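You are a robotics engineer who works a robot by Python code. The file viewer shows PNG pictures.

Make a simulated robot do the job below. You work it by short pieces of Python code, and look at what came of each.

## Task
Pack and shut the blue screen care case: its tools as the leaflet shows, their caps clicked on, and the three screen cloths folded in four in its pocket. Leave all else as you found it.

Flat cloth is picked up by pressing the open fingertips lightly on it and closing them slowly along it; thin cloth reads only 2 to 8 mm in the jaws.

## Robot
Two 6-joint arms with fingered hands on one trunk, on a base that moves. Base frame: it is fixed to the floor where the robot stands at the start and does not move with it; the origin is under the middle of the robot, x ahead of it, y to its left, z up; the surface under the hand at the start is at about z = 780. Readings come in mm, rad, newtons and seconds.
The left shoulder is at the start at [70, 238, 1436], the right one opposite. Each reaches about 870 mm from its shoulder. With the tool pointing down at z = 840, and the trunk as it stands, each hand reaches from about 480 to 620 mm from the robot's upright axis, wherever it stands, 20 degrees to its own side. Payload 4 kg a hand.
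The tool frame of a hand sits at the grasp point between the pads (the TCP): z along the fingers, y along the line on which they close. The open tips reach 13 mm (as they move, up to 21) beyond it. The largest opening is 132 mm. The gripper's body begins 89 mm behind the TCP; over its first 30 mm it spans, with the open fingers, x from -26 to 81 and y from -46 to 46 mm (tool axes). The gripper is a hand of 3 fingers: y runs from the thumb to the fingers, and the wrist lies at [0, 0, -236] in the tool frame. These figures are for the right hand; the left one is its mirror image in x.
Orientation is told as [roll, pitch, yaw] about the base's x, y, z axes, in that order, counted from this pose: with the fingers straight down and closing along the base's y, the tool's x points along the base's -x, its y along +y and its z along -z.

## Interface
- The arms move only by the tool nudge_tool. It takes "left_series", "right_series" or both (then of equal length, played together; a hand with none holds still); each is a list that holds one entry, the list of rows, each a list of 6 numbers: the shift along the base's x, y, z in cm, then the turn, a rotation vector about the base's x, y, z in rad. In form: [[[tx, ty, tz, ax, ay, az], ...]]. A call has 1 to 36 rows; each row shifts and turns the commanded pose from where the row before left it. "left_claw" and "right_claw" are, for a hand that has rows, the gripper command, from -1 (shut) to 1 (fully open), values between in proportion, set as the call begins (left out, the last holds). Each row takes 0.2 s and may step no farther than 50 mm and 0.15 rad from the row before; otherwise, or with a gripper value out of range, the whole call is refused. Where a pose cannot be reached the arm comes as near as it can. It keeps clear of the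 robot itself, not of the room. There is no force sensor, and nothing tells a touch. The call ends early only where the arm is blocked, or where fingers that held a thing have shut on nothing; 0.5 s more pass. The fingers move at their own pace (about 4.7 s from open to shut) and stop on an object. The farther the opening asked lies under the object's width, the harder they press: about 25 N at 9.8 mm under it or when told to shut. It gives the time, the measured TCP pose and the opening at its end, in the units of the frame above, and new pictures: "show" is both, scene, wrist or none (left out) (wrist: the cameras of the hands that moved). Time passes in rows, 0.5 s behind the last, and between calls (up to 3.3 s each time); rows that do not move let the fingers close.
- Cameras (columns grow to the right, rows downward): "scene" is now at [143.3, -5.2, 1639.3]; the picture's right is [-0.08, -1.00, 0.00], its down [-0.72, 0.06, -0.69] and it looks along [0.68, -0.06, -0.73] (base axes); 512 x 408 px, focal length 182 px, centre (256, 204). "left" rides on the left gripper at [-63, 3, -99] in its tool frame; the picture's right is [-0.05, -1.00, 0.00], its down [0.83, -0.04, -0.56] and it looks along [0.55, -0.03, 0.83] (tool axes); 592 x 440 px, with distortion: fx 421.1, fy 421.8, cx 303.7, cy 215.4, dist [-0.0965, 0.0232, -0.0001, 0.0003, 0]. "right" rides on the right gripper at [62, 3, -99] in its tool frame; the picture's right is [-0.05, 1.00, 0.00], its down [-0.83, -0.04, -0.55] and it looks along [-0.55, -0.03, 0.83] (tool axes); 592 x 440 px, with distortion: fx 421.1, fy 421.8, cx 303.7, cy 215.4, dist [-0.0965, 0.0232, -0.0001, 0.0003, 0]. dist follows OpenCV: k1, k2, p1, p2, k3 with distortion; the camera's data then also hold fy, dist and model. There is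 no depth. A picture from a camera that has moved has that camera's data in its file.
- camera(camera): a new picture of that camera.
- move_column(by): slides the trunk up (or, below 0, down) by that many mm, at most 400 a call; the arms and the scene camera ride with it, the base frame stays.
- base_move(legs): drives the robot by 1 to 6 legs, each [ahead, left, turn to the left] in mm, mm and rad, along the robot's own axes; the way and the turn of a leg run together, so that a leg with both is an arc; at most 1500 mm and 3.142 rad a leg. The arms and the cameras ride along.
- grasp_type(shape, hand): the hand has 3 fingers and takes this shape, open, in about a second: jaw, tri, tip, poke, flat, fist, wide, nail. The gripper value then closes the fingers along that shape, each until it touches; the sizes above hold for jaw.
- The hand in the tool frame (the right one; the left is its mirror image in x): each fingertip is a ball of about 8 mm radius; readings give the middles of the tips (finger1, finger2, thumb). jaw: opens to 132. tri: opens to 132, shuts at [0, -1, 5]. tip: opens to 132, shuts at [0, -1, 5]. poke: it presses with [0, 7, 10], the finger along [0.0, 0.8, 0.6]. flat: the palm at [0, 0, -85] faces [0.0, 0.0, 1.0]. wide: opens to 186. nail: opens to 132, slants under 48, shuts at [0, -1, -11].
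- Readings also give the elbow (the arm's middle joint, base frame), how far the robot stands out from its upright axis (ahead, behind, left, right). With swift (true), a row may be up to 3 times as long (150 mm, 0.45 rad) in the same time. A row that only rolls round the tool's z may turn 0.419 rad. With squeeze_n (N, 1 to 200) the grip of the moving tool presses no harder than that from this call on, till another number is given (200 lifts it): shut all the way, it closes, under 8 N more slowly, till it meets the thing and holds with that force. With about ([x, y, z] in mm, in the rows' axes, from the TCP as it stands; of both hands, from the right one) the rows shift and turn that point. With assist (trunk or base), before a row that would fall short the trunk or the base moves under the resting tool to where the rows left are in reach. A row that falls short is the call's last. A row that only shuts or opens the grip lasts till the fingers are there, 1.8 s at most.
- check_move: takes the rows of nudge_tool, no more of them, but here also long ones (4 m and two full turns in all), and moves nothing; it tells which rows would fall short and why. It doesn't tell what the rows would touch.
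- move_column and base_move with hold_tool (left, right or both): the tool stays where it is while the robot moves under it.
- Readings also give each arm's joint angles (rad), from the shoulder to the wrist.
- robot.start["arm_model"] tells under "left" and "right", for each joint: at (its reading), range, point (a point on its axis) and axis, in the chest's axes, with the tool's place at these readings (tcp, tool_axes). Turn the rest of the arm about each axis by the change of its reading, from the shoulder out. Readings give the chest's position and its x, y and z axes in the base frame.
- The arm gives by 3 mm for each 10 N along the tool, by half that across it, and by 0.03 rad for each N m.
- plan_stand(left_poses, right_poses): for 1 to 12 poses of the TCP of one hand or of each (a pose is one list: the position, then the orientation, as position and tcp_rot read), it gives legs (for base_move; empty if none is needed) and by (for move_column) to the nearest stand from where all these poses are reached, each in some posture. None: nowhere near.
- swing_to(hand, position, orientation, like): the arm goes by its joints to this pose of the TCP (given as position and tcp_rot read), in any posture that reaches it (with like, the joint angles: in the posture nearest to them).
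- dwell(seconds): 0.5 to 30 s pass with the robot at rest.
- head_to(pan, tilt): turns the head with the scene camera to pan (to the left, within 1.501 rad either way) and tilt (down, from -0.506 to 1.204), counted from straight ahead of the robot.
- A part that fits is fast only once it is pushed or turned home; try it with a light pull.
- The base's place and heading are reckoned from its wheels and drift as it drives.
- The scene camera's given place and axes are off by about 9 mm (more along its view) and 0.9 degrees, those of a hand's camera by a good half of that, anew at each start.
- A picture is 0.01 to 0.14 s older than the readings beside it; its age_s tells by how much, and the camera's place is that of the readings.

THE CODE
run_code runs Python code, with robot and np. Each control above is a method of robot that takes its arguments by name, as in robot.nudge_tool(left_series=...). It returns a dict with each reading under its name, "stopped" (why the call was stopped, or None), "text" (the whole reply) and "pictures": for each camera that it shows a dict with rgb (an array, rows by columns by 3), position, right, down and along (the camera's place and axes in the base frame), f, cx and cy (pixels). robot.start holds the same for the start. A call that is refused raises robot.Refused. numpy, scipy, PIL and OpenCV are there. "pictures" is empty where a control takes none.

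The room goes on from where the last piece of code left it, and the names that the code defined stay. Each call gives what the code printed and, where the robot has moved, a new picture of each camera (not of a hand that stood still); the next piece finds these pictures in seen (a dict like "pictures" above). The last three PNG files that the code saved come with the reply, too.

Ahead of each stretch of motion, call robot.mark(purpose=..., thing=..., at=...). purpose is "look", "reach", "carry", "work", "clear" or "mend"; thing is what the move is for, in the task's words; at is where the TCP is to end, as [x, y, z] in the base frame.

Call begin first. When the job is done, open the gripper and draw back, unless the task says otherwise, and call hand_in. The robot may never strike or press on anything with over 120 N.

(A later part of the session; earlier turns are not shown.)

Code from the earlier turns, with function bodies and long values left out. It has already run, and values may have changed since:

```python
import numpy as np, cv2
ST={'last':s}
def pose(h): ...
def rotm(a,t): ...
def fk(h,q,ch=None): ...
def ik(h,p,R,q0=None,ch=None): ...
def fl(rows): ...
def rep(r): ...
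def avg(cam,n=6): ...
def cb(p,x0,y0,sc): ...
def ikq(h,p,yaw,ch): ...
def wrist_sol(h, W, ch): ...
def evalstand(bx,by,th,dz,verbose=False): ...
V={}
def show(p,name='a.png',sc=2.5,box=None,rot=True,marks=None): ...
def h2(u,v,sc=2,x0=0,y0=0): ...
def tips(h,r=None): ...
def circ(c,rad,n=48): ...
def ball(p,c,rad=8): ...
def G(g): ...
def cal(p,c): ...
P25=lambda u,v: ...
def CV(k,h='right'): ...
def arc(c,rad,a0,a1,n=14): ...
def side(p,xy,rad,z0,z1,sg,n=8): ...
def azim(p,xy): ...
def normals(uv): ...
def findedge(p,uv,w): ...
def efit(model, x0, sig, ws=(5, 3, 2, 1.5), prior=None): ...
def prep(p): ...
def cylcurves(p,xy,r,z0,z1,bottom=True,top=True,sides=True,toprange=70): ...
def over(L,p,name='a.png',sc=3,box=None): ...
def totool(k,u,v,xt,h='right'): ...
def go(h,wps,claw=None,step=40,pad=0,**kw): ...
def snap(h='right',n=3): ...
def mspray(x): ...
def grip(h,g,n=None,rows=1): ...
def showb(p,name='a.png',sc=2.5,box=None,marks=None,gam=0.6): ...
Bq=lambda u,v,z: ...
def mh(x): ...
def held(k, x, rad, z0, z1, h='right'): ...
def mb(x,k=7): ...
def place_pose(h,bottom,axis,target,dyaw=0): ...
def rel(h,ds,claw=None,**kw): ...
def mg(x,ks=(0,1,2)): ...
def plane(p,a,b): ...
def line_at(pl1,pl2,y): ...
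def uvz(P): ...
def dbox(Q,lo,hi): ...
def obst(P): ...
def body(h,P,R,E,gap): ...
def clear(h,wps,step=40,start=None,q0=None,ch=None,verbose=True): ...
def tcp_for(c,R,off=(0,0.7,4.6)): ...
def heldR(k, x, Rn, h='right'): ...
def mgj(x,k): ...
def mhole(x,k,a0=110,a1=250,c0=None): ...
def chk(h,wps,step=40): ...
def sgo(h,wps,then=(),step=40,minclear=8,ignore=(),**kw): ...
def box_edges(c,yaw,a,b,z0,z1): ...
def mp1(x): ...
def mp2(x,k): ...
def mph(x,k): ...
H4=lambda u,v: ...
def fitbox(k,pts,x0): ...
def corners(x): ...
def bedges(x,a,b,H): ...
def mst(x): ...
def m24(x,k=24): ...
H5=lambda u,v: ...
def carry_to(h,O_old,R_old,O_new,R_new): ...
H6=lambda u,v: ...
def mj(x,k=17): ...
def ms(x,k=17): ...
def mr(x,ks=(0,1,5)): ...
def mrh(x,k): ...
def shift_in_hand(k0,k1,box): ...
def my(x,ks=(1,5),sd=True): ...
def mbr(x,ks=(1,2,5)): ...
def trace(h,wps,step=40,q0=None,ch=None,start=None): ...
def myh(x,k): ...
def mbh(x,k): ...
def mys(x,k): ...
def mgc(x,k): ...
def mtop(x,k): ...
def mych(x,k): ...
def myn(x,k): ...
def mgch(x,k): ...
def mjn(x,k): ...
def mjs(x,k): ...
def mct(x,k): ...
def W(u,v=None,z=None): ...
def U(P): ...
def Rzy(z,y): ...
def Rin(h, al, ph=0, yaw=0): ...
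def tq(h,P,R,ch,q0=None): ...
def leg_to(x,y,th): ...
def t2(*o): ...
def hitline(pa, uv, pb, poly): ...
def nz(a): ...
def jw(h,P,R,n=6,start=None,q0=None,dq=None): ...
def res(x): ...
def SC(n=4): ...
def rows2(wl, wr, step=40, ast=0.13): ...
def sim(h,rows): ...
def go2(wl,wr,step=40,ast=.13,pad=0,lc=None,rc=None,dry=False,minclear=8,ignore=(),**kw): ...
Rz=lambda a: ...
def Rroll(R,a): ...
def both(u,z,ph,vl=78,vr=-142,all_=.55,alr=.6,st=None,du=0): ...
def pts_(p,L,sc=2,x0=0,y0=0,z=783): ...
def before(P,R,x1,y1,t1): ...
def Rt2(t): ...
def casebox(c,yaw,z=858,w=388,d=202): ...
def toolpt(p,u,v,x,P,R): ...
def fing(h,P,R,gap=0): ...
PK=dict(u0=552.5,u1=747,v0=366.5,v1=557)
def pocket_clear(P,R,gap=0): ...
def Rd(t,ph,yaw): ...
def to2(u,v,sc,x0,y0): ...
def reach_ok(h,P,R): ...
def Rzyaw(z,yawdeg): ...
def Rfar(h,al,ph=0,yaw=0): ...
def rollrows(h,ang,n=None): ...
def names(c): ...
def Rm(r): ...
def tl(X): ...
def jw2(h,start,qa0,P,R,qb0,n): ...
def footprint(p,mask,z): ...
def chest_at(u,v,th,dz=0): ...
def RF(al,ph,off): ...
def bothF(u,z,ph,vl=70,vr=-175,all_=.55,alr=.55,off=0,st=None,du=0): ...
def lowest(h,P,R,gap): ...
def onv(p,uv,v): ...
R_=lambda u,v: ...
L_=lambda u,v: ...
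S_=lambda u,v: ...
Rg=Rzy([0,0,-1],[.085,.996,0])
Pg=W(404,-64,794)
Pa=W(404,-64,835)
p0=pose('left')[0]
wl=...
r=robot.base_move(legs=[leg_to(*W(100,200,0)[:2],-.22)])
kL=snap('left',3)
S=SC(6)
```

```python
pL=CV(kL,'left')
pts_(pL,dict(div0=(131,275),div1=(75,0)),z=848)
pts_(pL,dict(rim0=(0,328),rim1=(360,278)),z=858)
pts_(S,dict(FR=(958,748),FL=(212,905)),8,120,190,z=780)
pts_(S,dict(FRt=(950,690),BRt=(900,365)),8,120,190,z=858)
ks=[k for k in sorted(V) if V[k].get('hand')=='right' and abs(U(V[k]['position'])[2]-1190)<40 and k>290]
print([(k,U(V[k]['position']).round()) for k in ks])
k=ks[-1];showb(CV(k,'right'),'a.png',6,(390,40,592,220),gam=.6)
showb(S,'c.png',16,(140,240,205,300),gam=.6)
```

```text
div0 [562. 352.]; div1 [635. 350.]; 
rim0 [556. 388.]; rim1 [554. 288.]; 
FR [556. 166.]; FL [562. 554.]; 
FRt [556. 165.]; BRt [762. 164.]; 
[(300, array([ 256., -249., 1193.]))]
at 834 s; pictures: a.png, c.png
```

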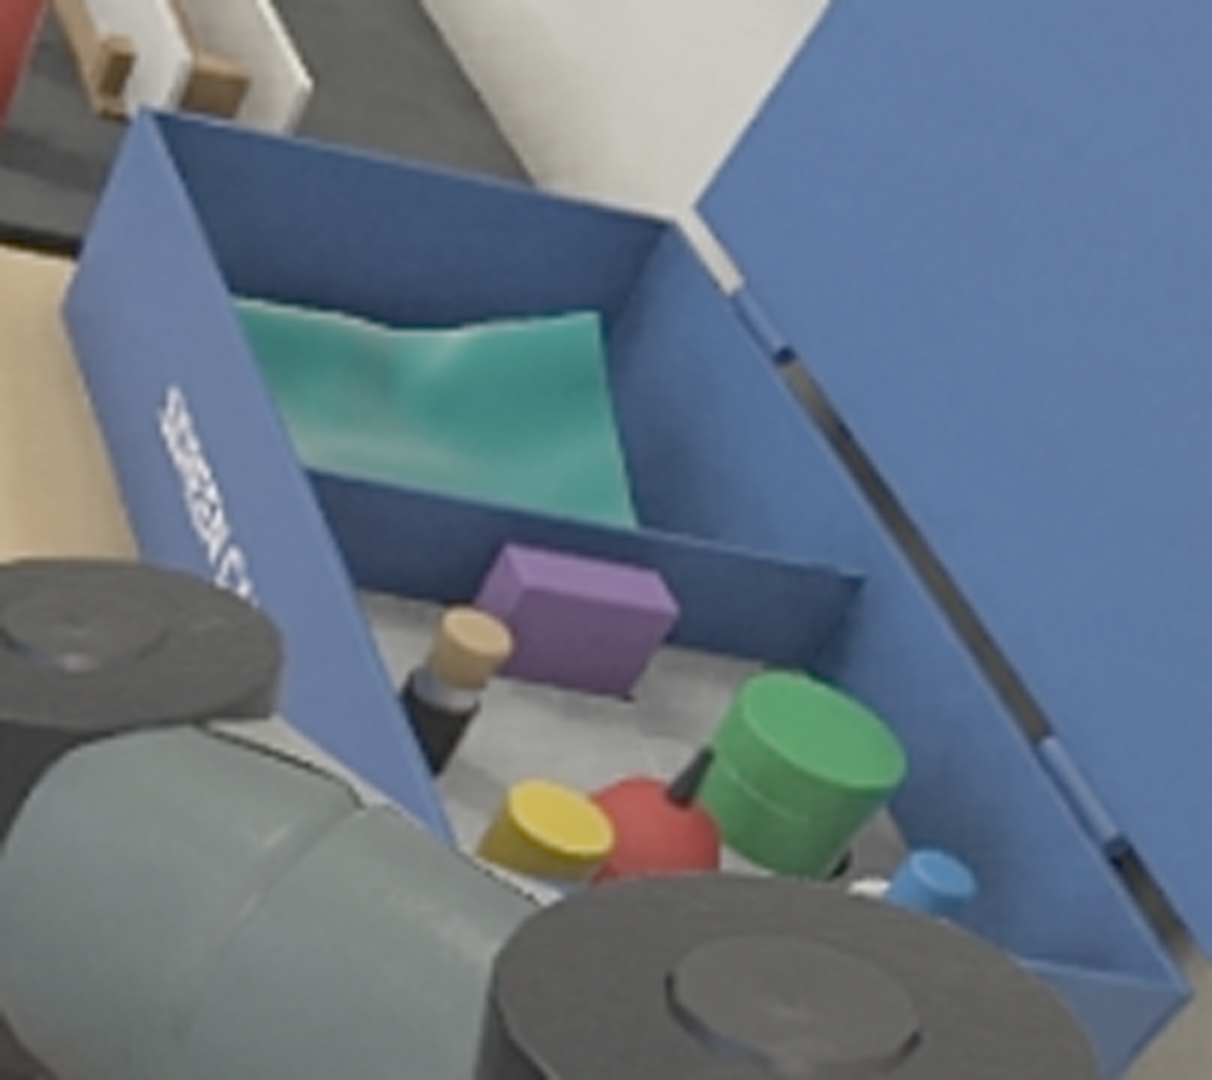

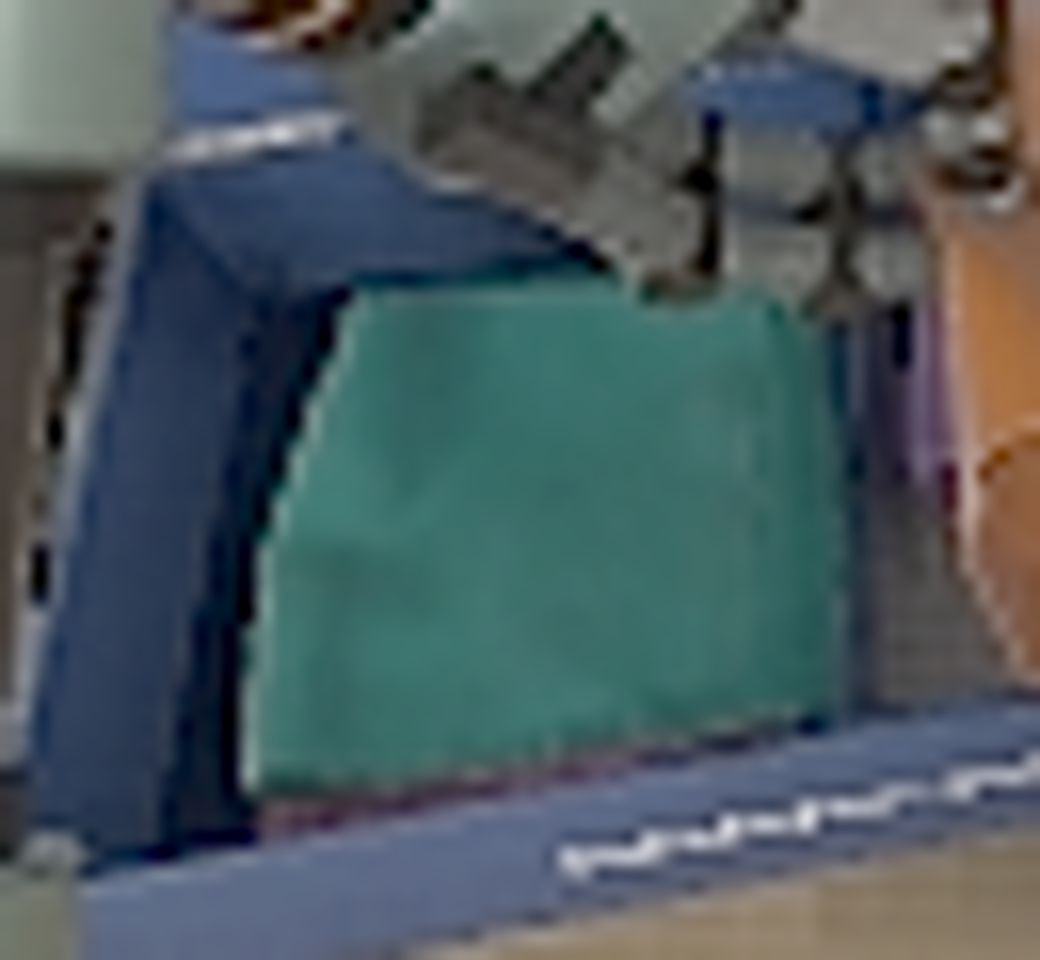

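```python
print(t2((300,*to2(597,313,6,390,40)),(S,*to2(358,290,16,140,240))))
print(t2((300,*to2(400,330,6,390,40)),(S,*to2(272,540,16,140,240))))
print('case corner',t2((300,*to2(675,220,6,390,40)),(S,*to2(150,178,16,140,240))))
print(hitline(CV(300,'right'),to2(270,300,6,390,40),S,[to2(272,540,16,140,240),to2(245,780,16,140,240)]))
```

```text
(array([709.5, 486.2, 853.9]), [3.5, 3.5])
(array([659.4, 513.5, 820.2]), [2.0, 2.0])
case corner (array([751.6, 541.7, 867.5]), [1.8, 1.8])
(array([606.2, 509.8, 823. ]), np.float64(0.1))
at 834 s; pictures: none, as the robot has not moved
```

```python
PK.update(u0=559.5,u1=755,v0=356.5,v1=548)
path=[(645,312,1005,.5),(659,336,972,.5),(659,366,932,.5),(659,400,900,.43),(659,440,873,.3),(659,472,854,.16)]
r=go2([(W(u,v,z),Rt2(t),18) for u,v,z,t in path],[None]*len(path),ignore=('case',),pad=1)
kL=snap('left',2);S=SC(6)
showb(CV(kL,'left'),'a.png',2,gam=.6);showb(S,'c.png',10,(135,225,245,315),gam=.6)
```

```text
left rows 19 err 0.0 q [0.34, 0.33, 1.18, 0.47, -1.54, 1.58] q1min 0.17 {'lid': (21, 17, 5), 'case': (25, 18, 6)}
right rows 19 err 0.0 q [-0.3, 0.44, 1.7, 1.41, -1.07, -0.57] q1min 0.44 {}
hands apart 376 
left [694.6, 416.6, 854.4] [-0.159, 0.002, -0.082] gap 0.0 | right [461.1, -89.6, 894.8] [0.749, 0.689, -1.251] gap 23.0 | t 838.5 stopped None
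at 839 s; pictures: scene, left, a.png, c.png
```

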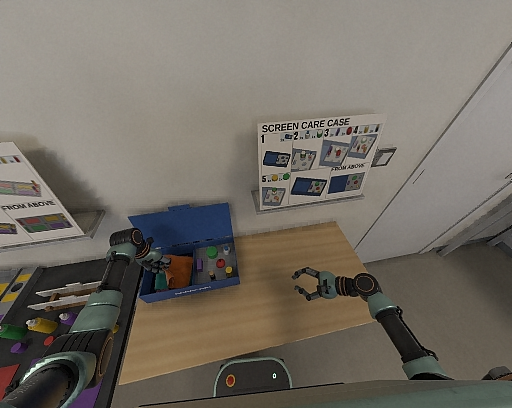

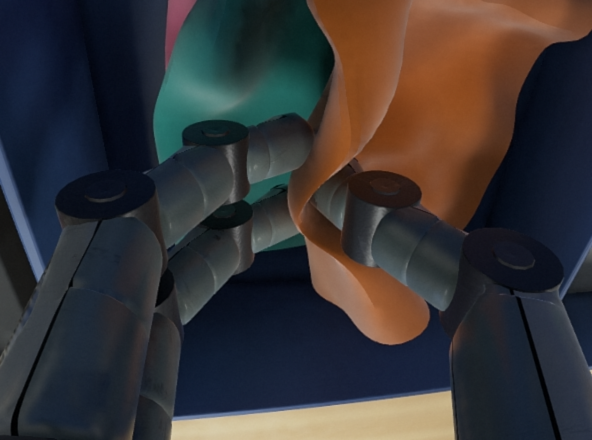

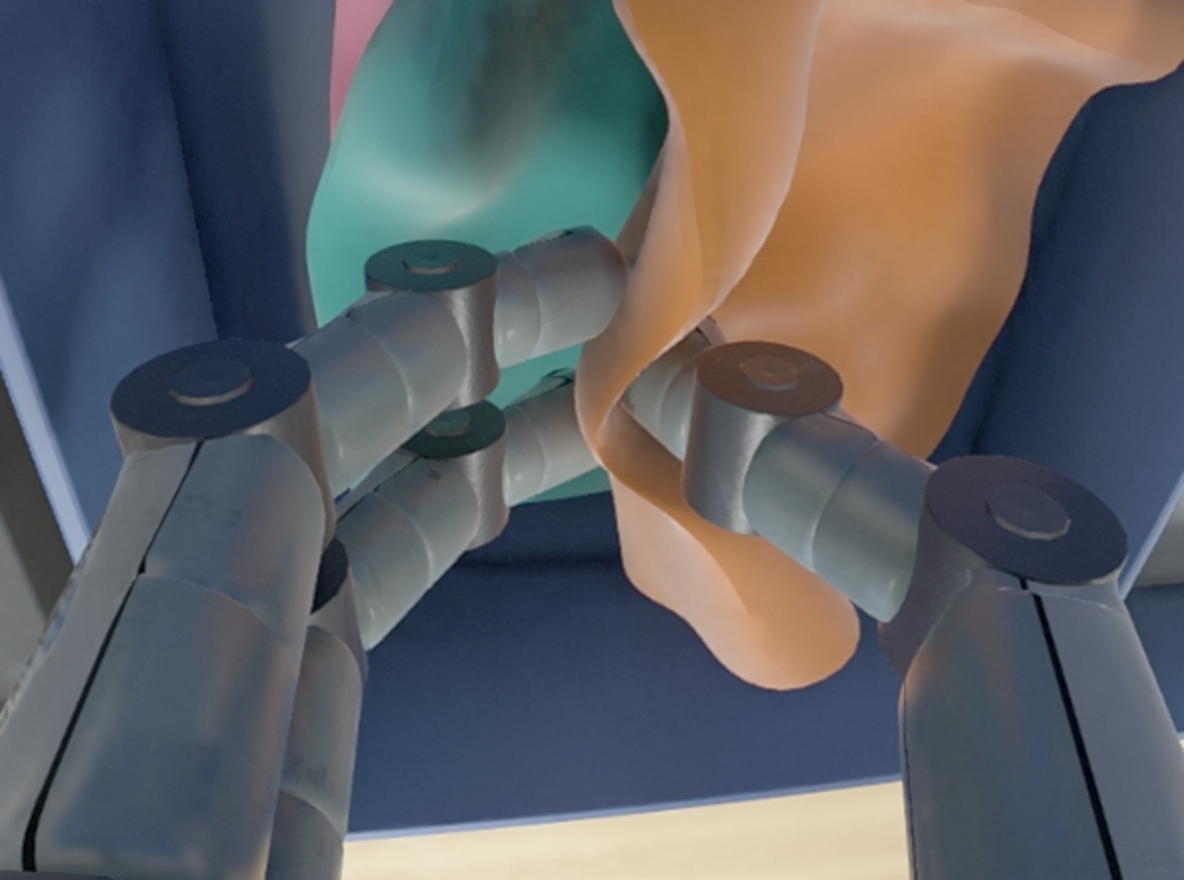

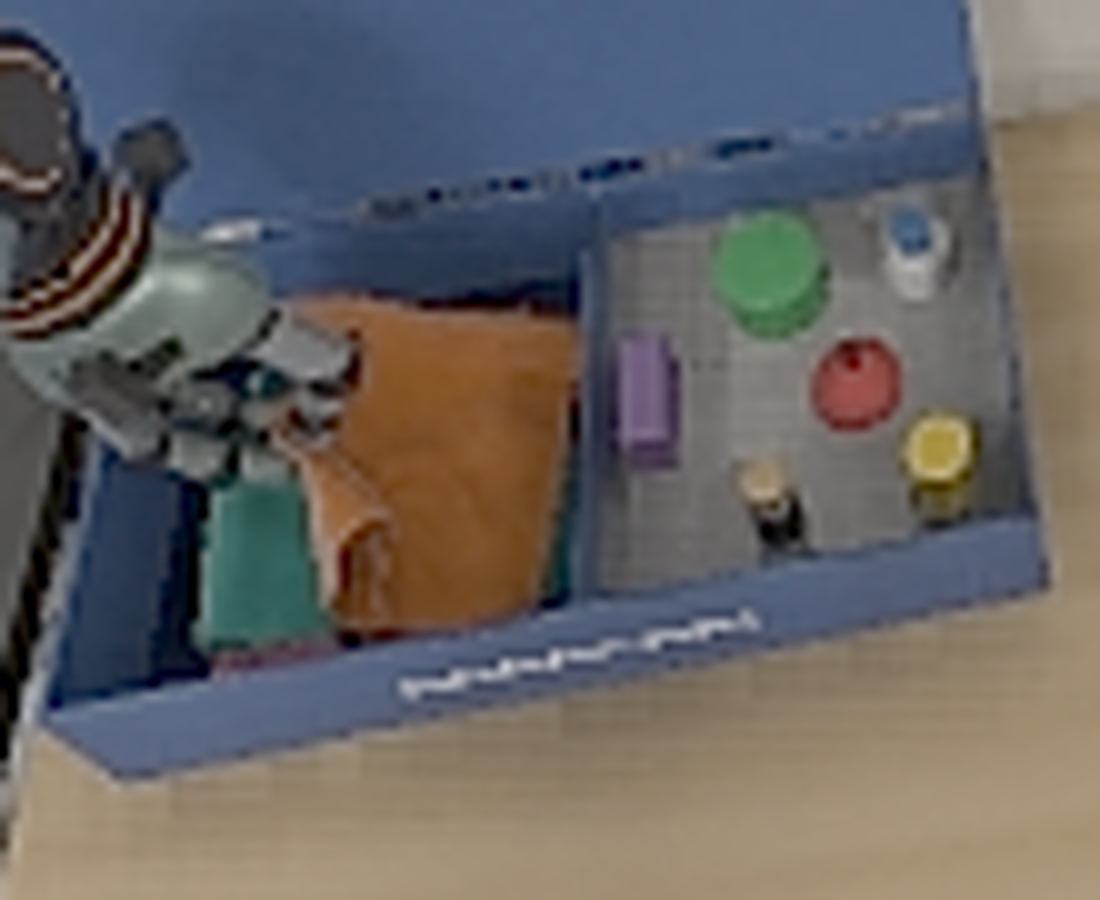

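```python
path=[(659,487,845,.08),(659,497,836,0)]
print(pocket_clear(W(659,497,836),Rt2(0),18),pocket_clear(W(659,497,836),Rt2(0),0))
r=go2([(W(u,v,z),Rt2(t),8) for u,v,z,t in path],[None]*len(path),ignore=('case',),pad=1)
kL=snap('left',2);S=SC(6)
showb(CV(kL,'left'),'a.png',2,gam=.6);showb(S,'c.png',10,(135,225,245,315),gam=.6)
```

```text
{'front': 76.5, 'back': 73.0, 'div': 85.2, 'left': 4.6} {'front': 76.5, 'back': 73.0, 'div': 90.4, 'left': 9.4}
left rows 6 err 0.0 q [0.35, 0.29, 1.13, 0.28, -1.5, 1.59] q1min 0.29 {'lid': (20, 5, 5), 'case': (16, 4, 6)}
right rows 6 err 0.0 q [-0.3, 0.44, 1.7, 1.41, -1.07, -0.57] q1min 0.44 {}
hands apart 502 
left [696.5, 441.8, 836.2] [0.002, 0.0, -0.082] gap 0.0 | right [461.1, -89.8, 894.8] [0.749, 0.689, -1.251] gap 23.0 | t 839.9 stopped None
at 840 s; pictures: scene, left, a.png, c.png
```

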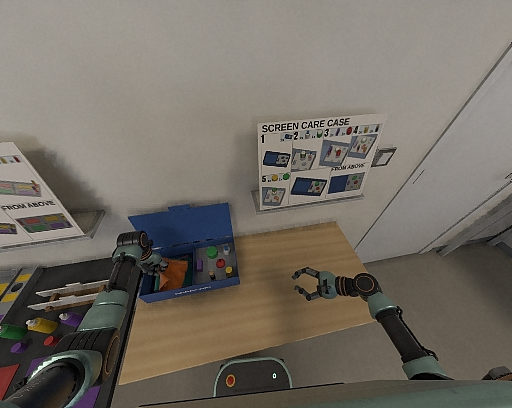

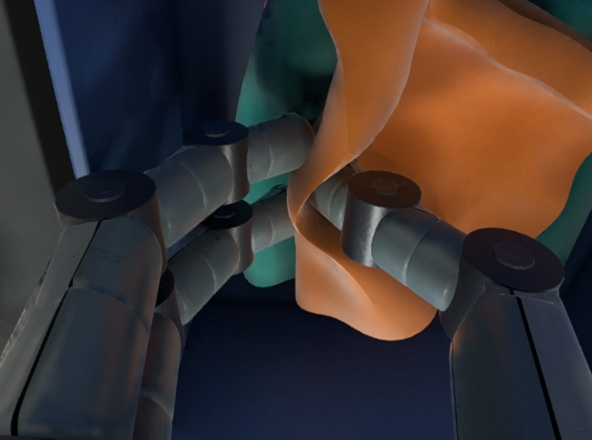

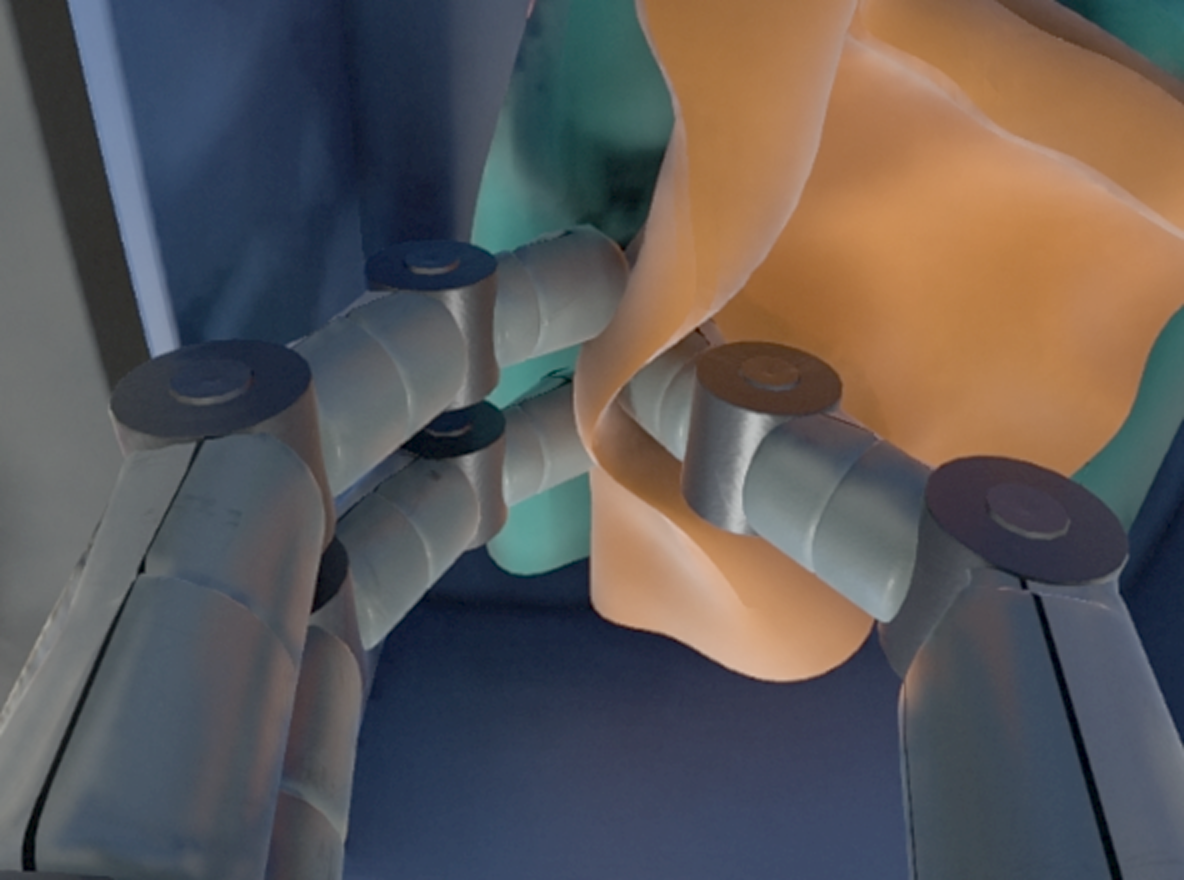

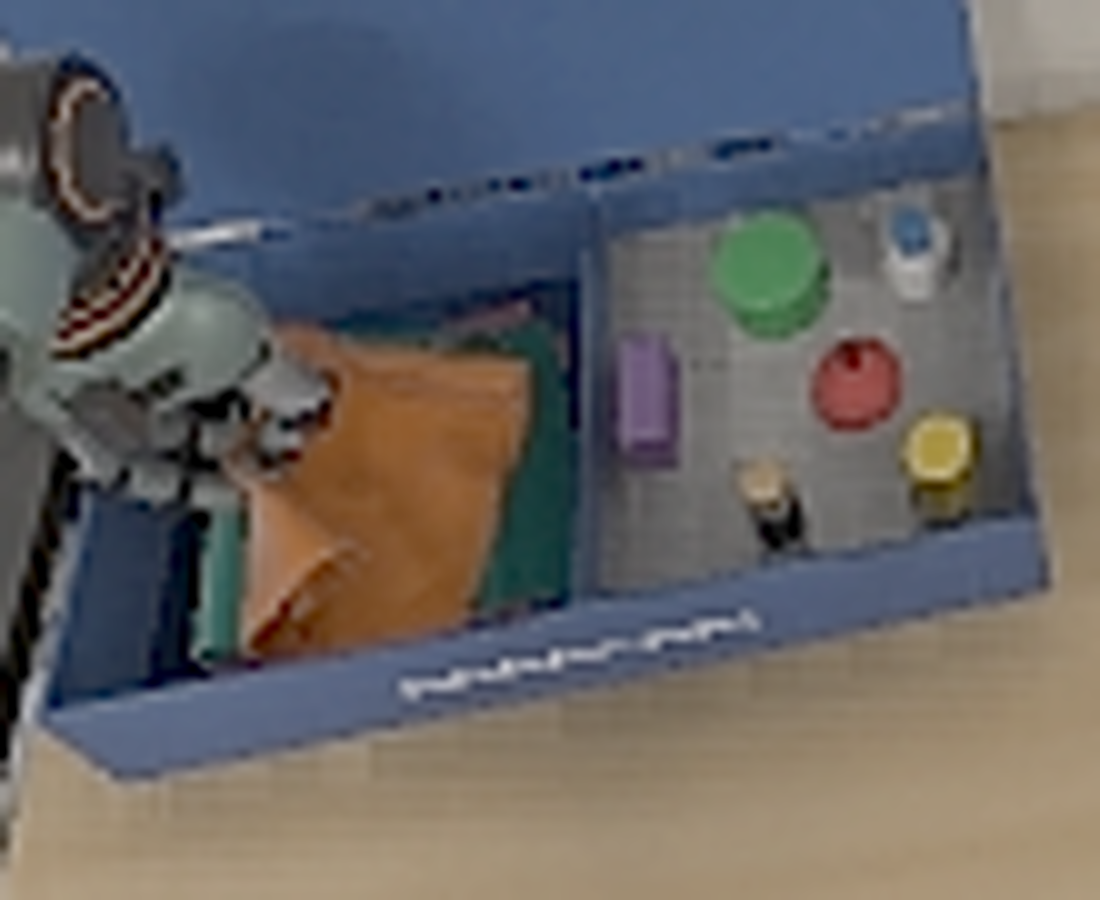

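```python
import inspect
print(U(pose('left')[0]),U(pose('right')[0]))
```

```text
[658.5 496.7 836.2] [466.9 -52.2 894.8]
at 840 s; pictures: none, as the robot has not moved
```

```python
S=SC(6);showb(S,'c.png',10,(135,225,245,315))
k=snap('left',4);print(k);showb(CV(k,'left'),'a.png',2,gam=.7)
showb(S,'b.png',2.5)
```

```text
314
at 840 s; pictures: c.png, a.png, b.png
```

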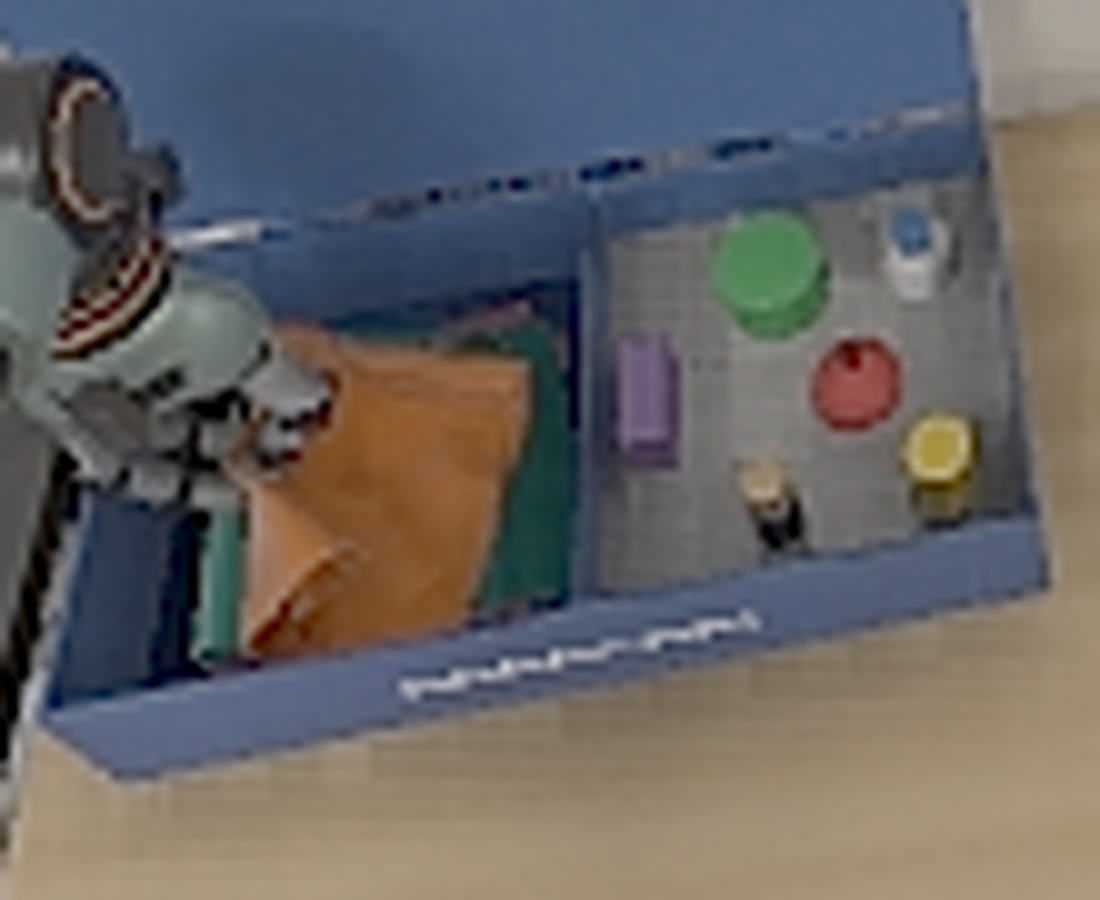

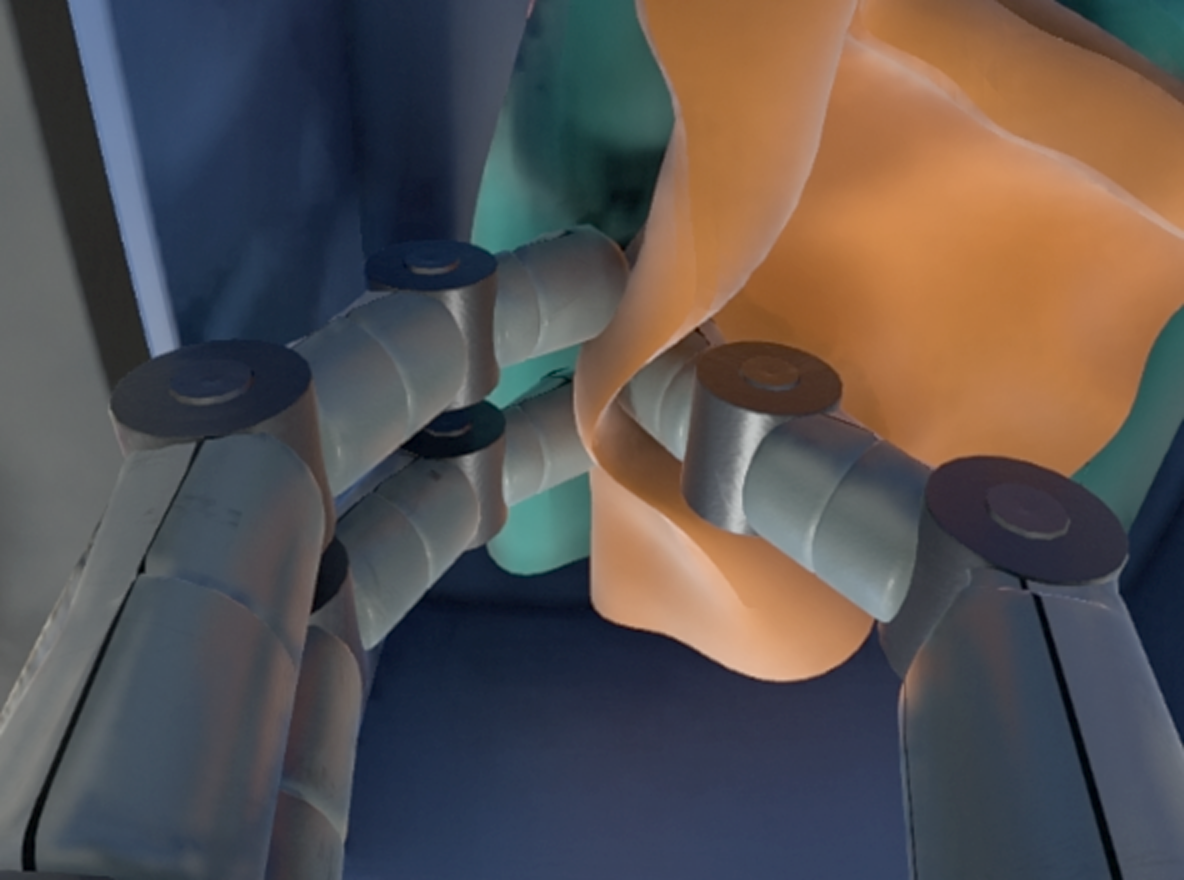

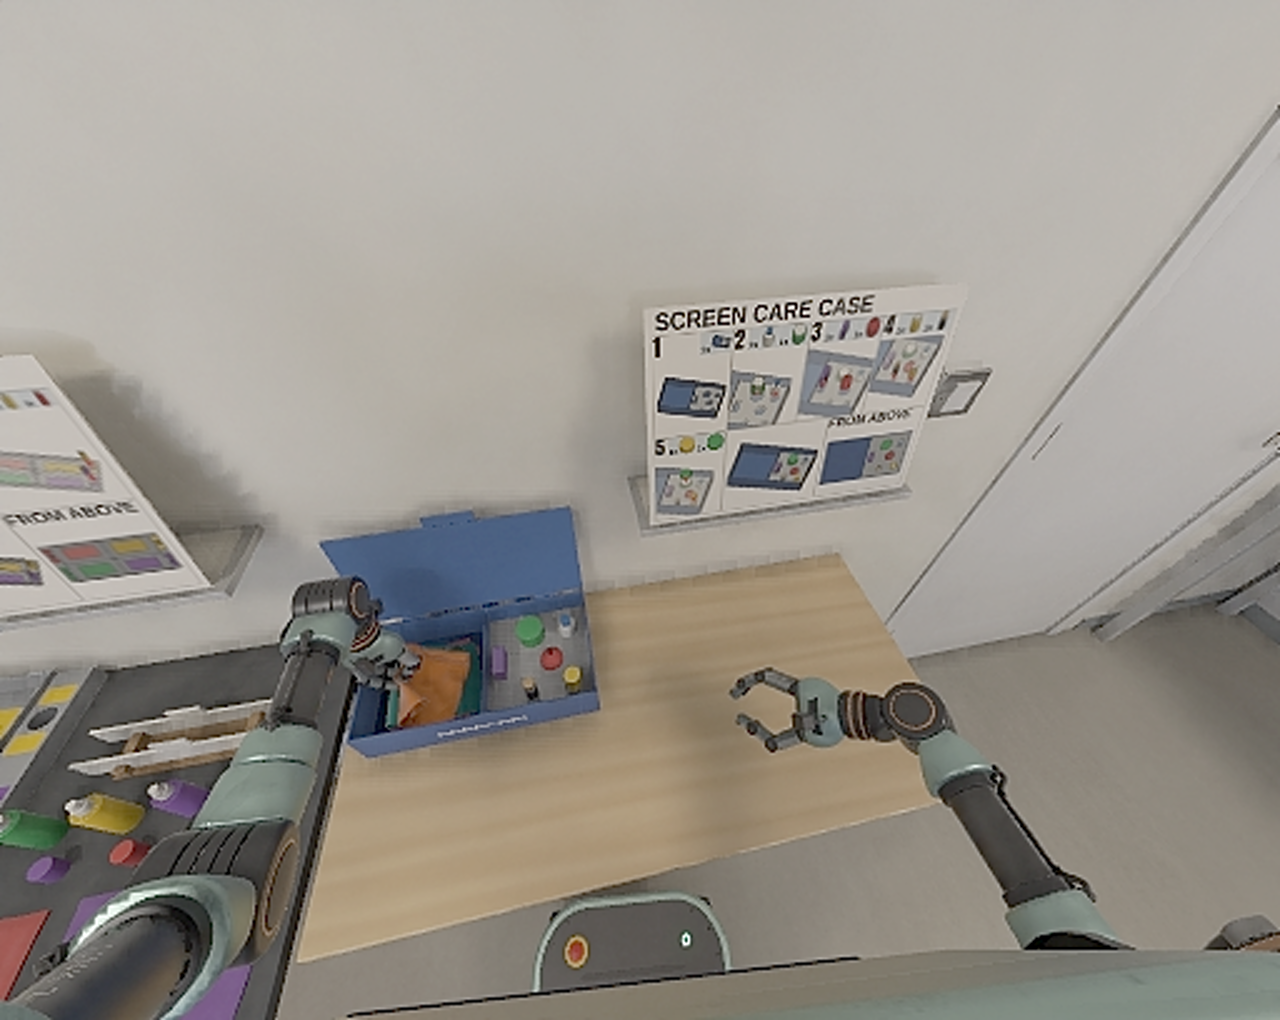

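```python
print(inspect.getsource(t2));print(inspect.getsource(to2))
for t in (0,-.2,-.3,-.4,-.5):
    for v,z in ((510,832),(518,830),(525,828),(530,826)):
        print(t,v,z,pocket_clear(W(661,v,z),Rt2(t),0)['left'],pocket_clear(W(661,v,z),Rt2(t),18)['left'],round(float(lowest('left',W(661,v,z),Rt2(t),18)),1),end=' | ')
    print()
print(t2((k,865,625),(S,*to2(355,550,10,135,225))))
go2([(W(660,509,835),Rt2(-.17),8),(W(661,521,829),Rt2(-.35),8)],[None]*2,ignore=('case',),dry=True)
```

```text
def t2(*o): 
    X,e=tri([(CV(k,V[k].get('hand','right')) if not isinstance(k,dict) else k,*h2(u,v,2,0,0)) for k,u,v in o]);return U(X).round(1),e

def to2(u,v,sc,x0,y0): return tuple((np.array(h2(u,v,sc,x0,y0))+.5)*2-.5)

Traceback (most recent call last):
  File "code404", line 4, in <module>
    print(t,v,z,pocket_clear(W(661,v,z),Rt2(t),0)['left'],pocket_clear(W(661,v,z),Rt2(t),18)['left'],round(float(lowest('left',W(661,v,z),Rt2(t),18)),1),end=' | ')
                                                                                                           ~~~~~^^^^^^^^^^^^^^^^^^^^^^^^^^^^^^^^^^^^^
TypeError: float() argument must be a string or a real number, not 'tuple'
at 840 s; pictures: none, as the robot has not moved
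```

```python
for t in (0,-.2,-.3,-.4,-.5):
    for v,z in ((510,832),(518,830),(525,828),(530,826)):
        print(t,v,z,pocket_clear(W(661,v,z),Rt2(t),0)['left'],pocket_clear(W(661,v,z),Rt2(t),18)['left'],end=' | ')
    print(lowest('left',W(661,v,z),Rt2(t),18))
print(t2((k,865,625),(S,*to2(355,550,10,135,225))))
go2([(W(660,509,835),Rt2(-.17),8),(W(661,521,829),Rt2(-.35),8)],[None]*2,ignore=('case',),dry=True)
```

```text
0 510 832 -3.3 -6.7 | 0 518 830 -8.7 -10.5 | 0 525 828 -10.4 -9.7 | 0 530 826 -12.0 -9.3 | (33.5, 84.5)
-0.2 510 832 5.3 -0.9 | -0.2 518 830 -2.1 -8.9 | -0.2 525 828 -9.1 -12.0 | -0.2 530 826 -11.5 -8.9 | (30.6, 72.6)
-0.3 510 832 8.5 2.2 | -0.3 518 830 0.5 -6.0 | -0.3 525 828 -6.5 -12.3 | -0.3 530 826 -11.5 -9.9 | (29.2, 66.0)
-0.4 510 832 11.4 4.7 | -0.4 518 830 3.3 -3.3 | -0.4 525 828 -3.8 -10.3 | -0.4 530 826 -8.8 -10.8 | (28.0, 59.1)
-0.5 510 832 13.6 6.9 | -0.5 518 830 5.6 -1.1 | -0.5 525 828 -1.4 -8.1 | -0.5 530 826 -6.4 -12.9 | (26.8, 52.0)
(array([612.1, 448.5, 835.5]), [1.5, 1.5])
left rows 4 err 0.0 q [0.38, 0.17, 1.07, -0.19, -1.48, 1.67] q1min 0.17 {'lid': (17, 3, 5), 'case': (-13, 3, 8)}
right rows 4 err 0.0 q [-0.3, 0.44, 1.7, 1.41, -1.07, -0.57] q1min 0.44 {}
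hands apart 458
at 840 s; pictures: scene
```

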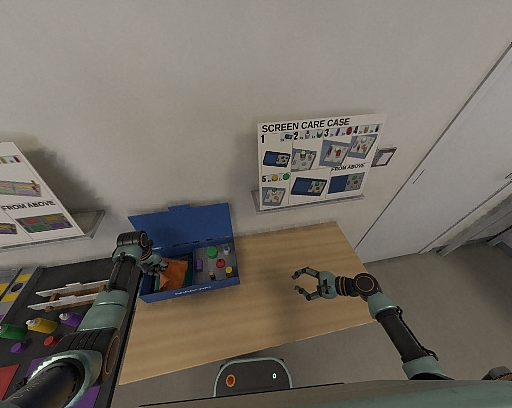

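```python
print(pocket_clear(W(661,509,830),Rt2(-.35),0),pocket_clear(W(661,509,830),Rt2(-.35),18))
for z in (840,850,860,870): print(pocket_clear(W(661,509-(z-830)*.2,z),Rt2(-.35),18)['left'],end=' ')
robot.mark(purpose='carry',thing='orange screen cloth',at=W(661,509,830).tolist())
go2([(W(660,504,835),Rt2(-.18),8),(W(661,509,830),Rt2(-.35),8)],[None]*2,ignore=('case',),pad=1)
S=SC(6);showb(S,'c.png',10,(135,225,245,315))
k=snap('left',4);print(k);showb(CV(k,'left'),'a.png',2,gam=.7)
```

```text
{'front': 78.5, 'back': 71.0, 'div': 86.8, 'left': 10.8} {'front': 78.5, 'back': 71.0, 'div': 82.3, 'left': 4.5}
6.8 11.9 19.7 26.2 left rows 5 err 0.0 q [0.38, 0.14, 1.07, -0.21, -1.49, 1.68] q1min 0.14 {'lid': (17, 4, 5), 'case': (-12, 3, 8)}
right rows 5 err 0.0 q [-0.3, 0.44, 1.7, 1.41, -1.07, -0.57] q1min 0.44 {}
hands apart 449 
left [701.2, 453.8, 830.3] [0.353, -0.003, -0.08] gap 0.0 | right [461.0, -89.8, 894.8] [0.749, 0.689, -1.251] gap 23.0 | t 841.4 stopped None
315
at 841 s; pictures: scene, left, c.png, a.png
```

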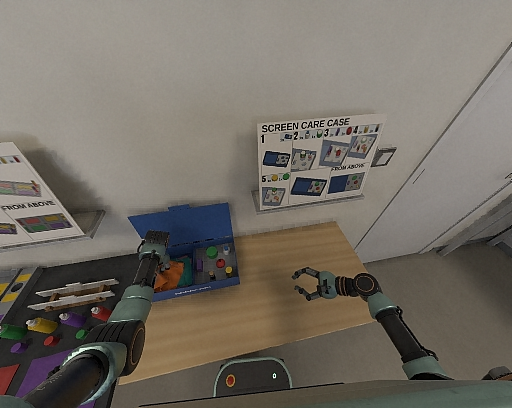

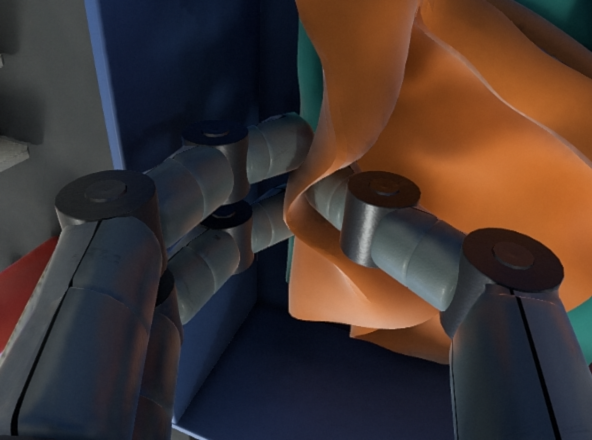

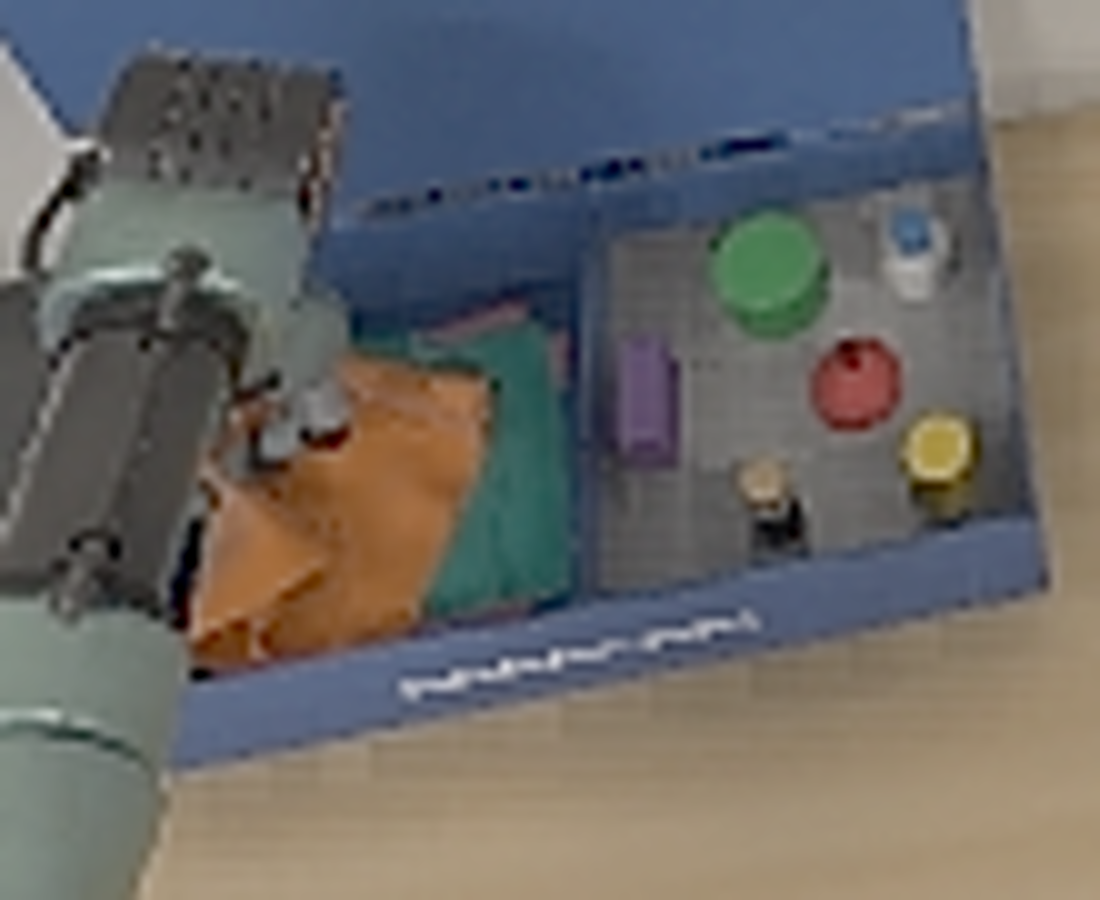

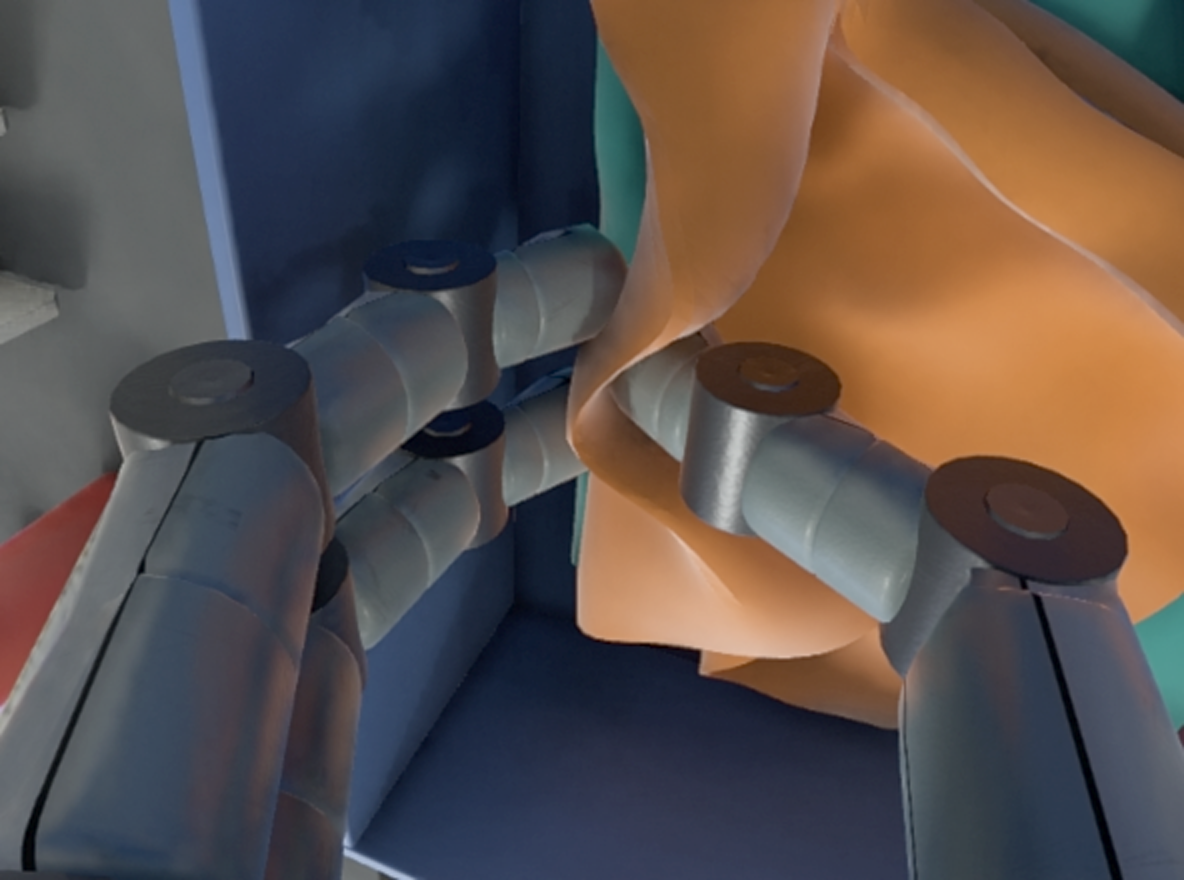

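```python
def RtY(t,y): return Rz(y)@Rt2(t)
for t in (.2,.3,.4,.5):
    for v,z in ((480,832),(472,830),(465,828),(458,828)):
        print(t,v,z,pocket_clear(W(661,v,z),RtY(t,.15),0)['left'],pocket_clear(W(661,v,z),RtY(t,.15),18)['left'],end=' | ')
    print()
go2([(W(662,494,831),RtY(-.1,.05),8),(W(663,480,830),RtY(.15,.1),8),(W(664,470,829),RtY(.33,.15),8)],[None]*3,ignore=('case',),dry=True)
```

```text
0.2 480 832 10.2 4.9 | 0.2 472 830 17.8 12.5 | 0.2 465 828 24.7 19.5 | 0.2 458 828 31.7 26.5 | 
0.3 480 832 6.9 1.8 | 0.3 472 830 14.9 9.8 | 0.3 465 828 21.0 16.8 | 0.3 458 828 27.6 23.8 | 
0.4 480 832 3.7 -0.3 | 0.4 472 830 9.7 6.1 | 0.4 465 828 15.9 12.4 | 0.4 458 828 22.8 19.3 | 
0.5 480 832 -2.1 -5.7 | 0.5 472 830 5.2 2.0 | 0.5 465 828 10.2 8.4 | 0.5 458 828 16.0 14.2 | 
left rows 6 err 0.0 q [0.35, 0.38, 1.02, 0.69, -1.39, 1.61] q1min 0.19 {'lid': (16, 1, 5), 'case': (-12, 5, 6)}
right rows 6 err 0.0 q [-0.3, 0.44, 1.7, 1.41, -1.07, -0.57] q1min 0.44 {}
hands apart 465
at 841 s; pictures: scene
```

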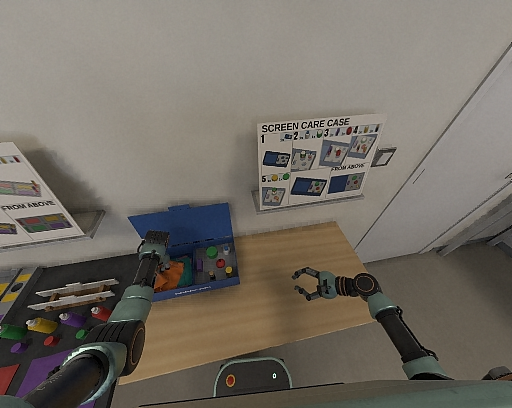

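```python
robot.mark(purpose='carry',thing='orange screen cloth',at=W(664,470,829).tolist())
go2([(W(662,494,831),RtY(-.1,.05),8),(W(663,480,830),RtY(.15,.1),8),(W(664,470,829),RtY(.33,.15),8)],[None]*3,ignore=('case',),pad=1)
S=SC(6);showb(S,'c.png',10,(135,225,245,315))
k=snap('left',4);print(k);showb(CV(k,'left'),'a.png',2,gam=.7)
```

```text
left rows 7 err 0.0 q [0.35, 0.38, 1.02, 0.69, -1.39, 1.61] q1min 0.19 {'lid': (16, 1, 5), 'case': (-12, 5, 6)}
right rows 7 err 0.0 q [-0.3, 0.44, 1.7, 1.41, -1.07, -0.57] q1min 0.44 {}
hands apart 465 
left [699.8, 414.8, 829.1] [-0.337, -0.003, 0.072] gap 0.0 | right [461.1, -89.6, 894.8] [0.749, 0.689, -1.251] gap 23.0 | t 843.1 stopped None
316
at 843 s; pictures: scene, left, c.png, a.png
```

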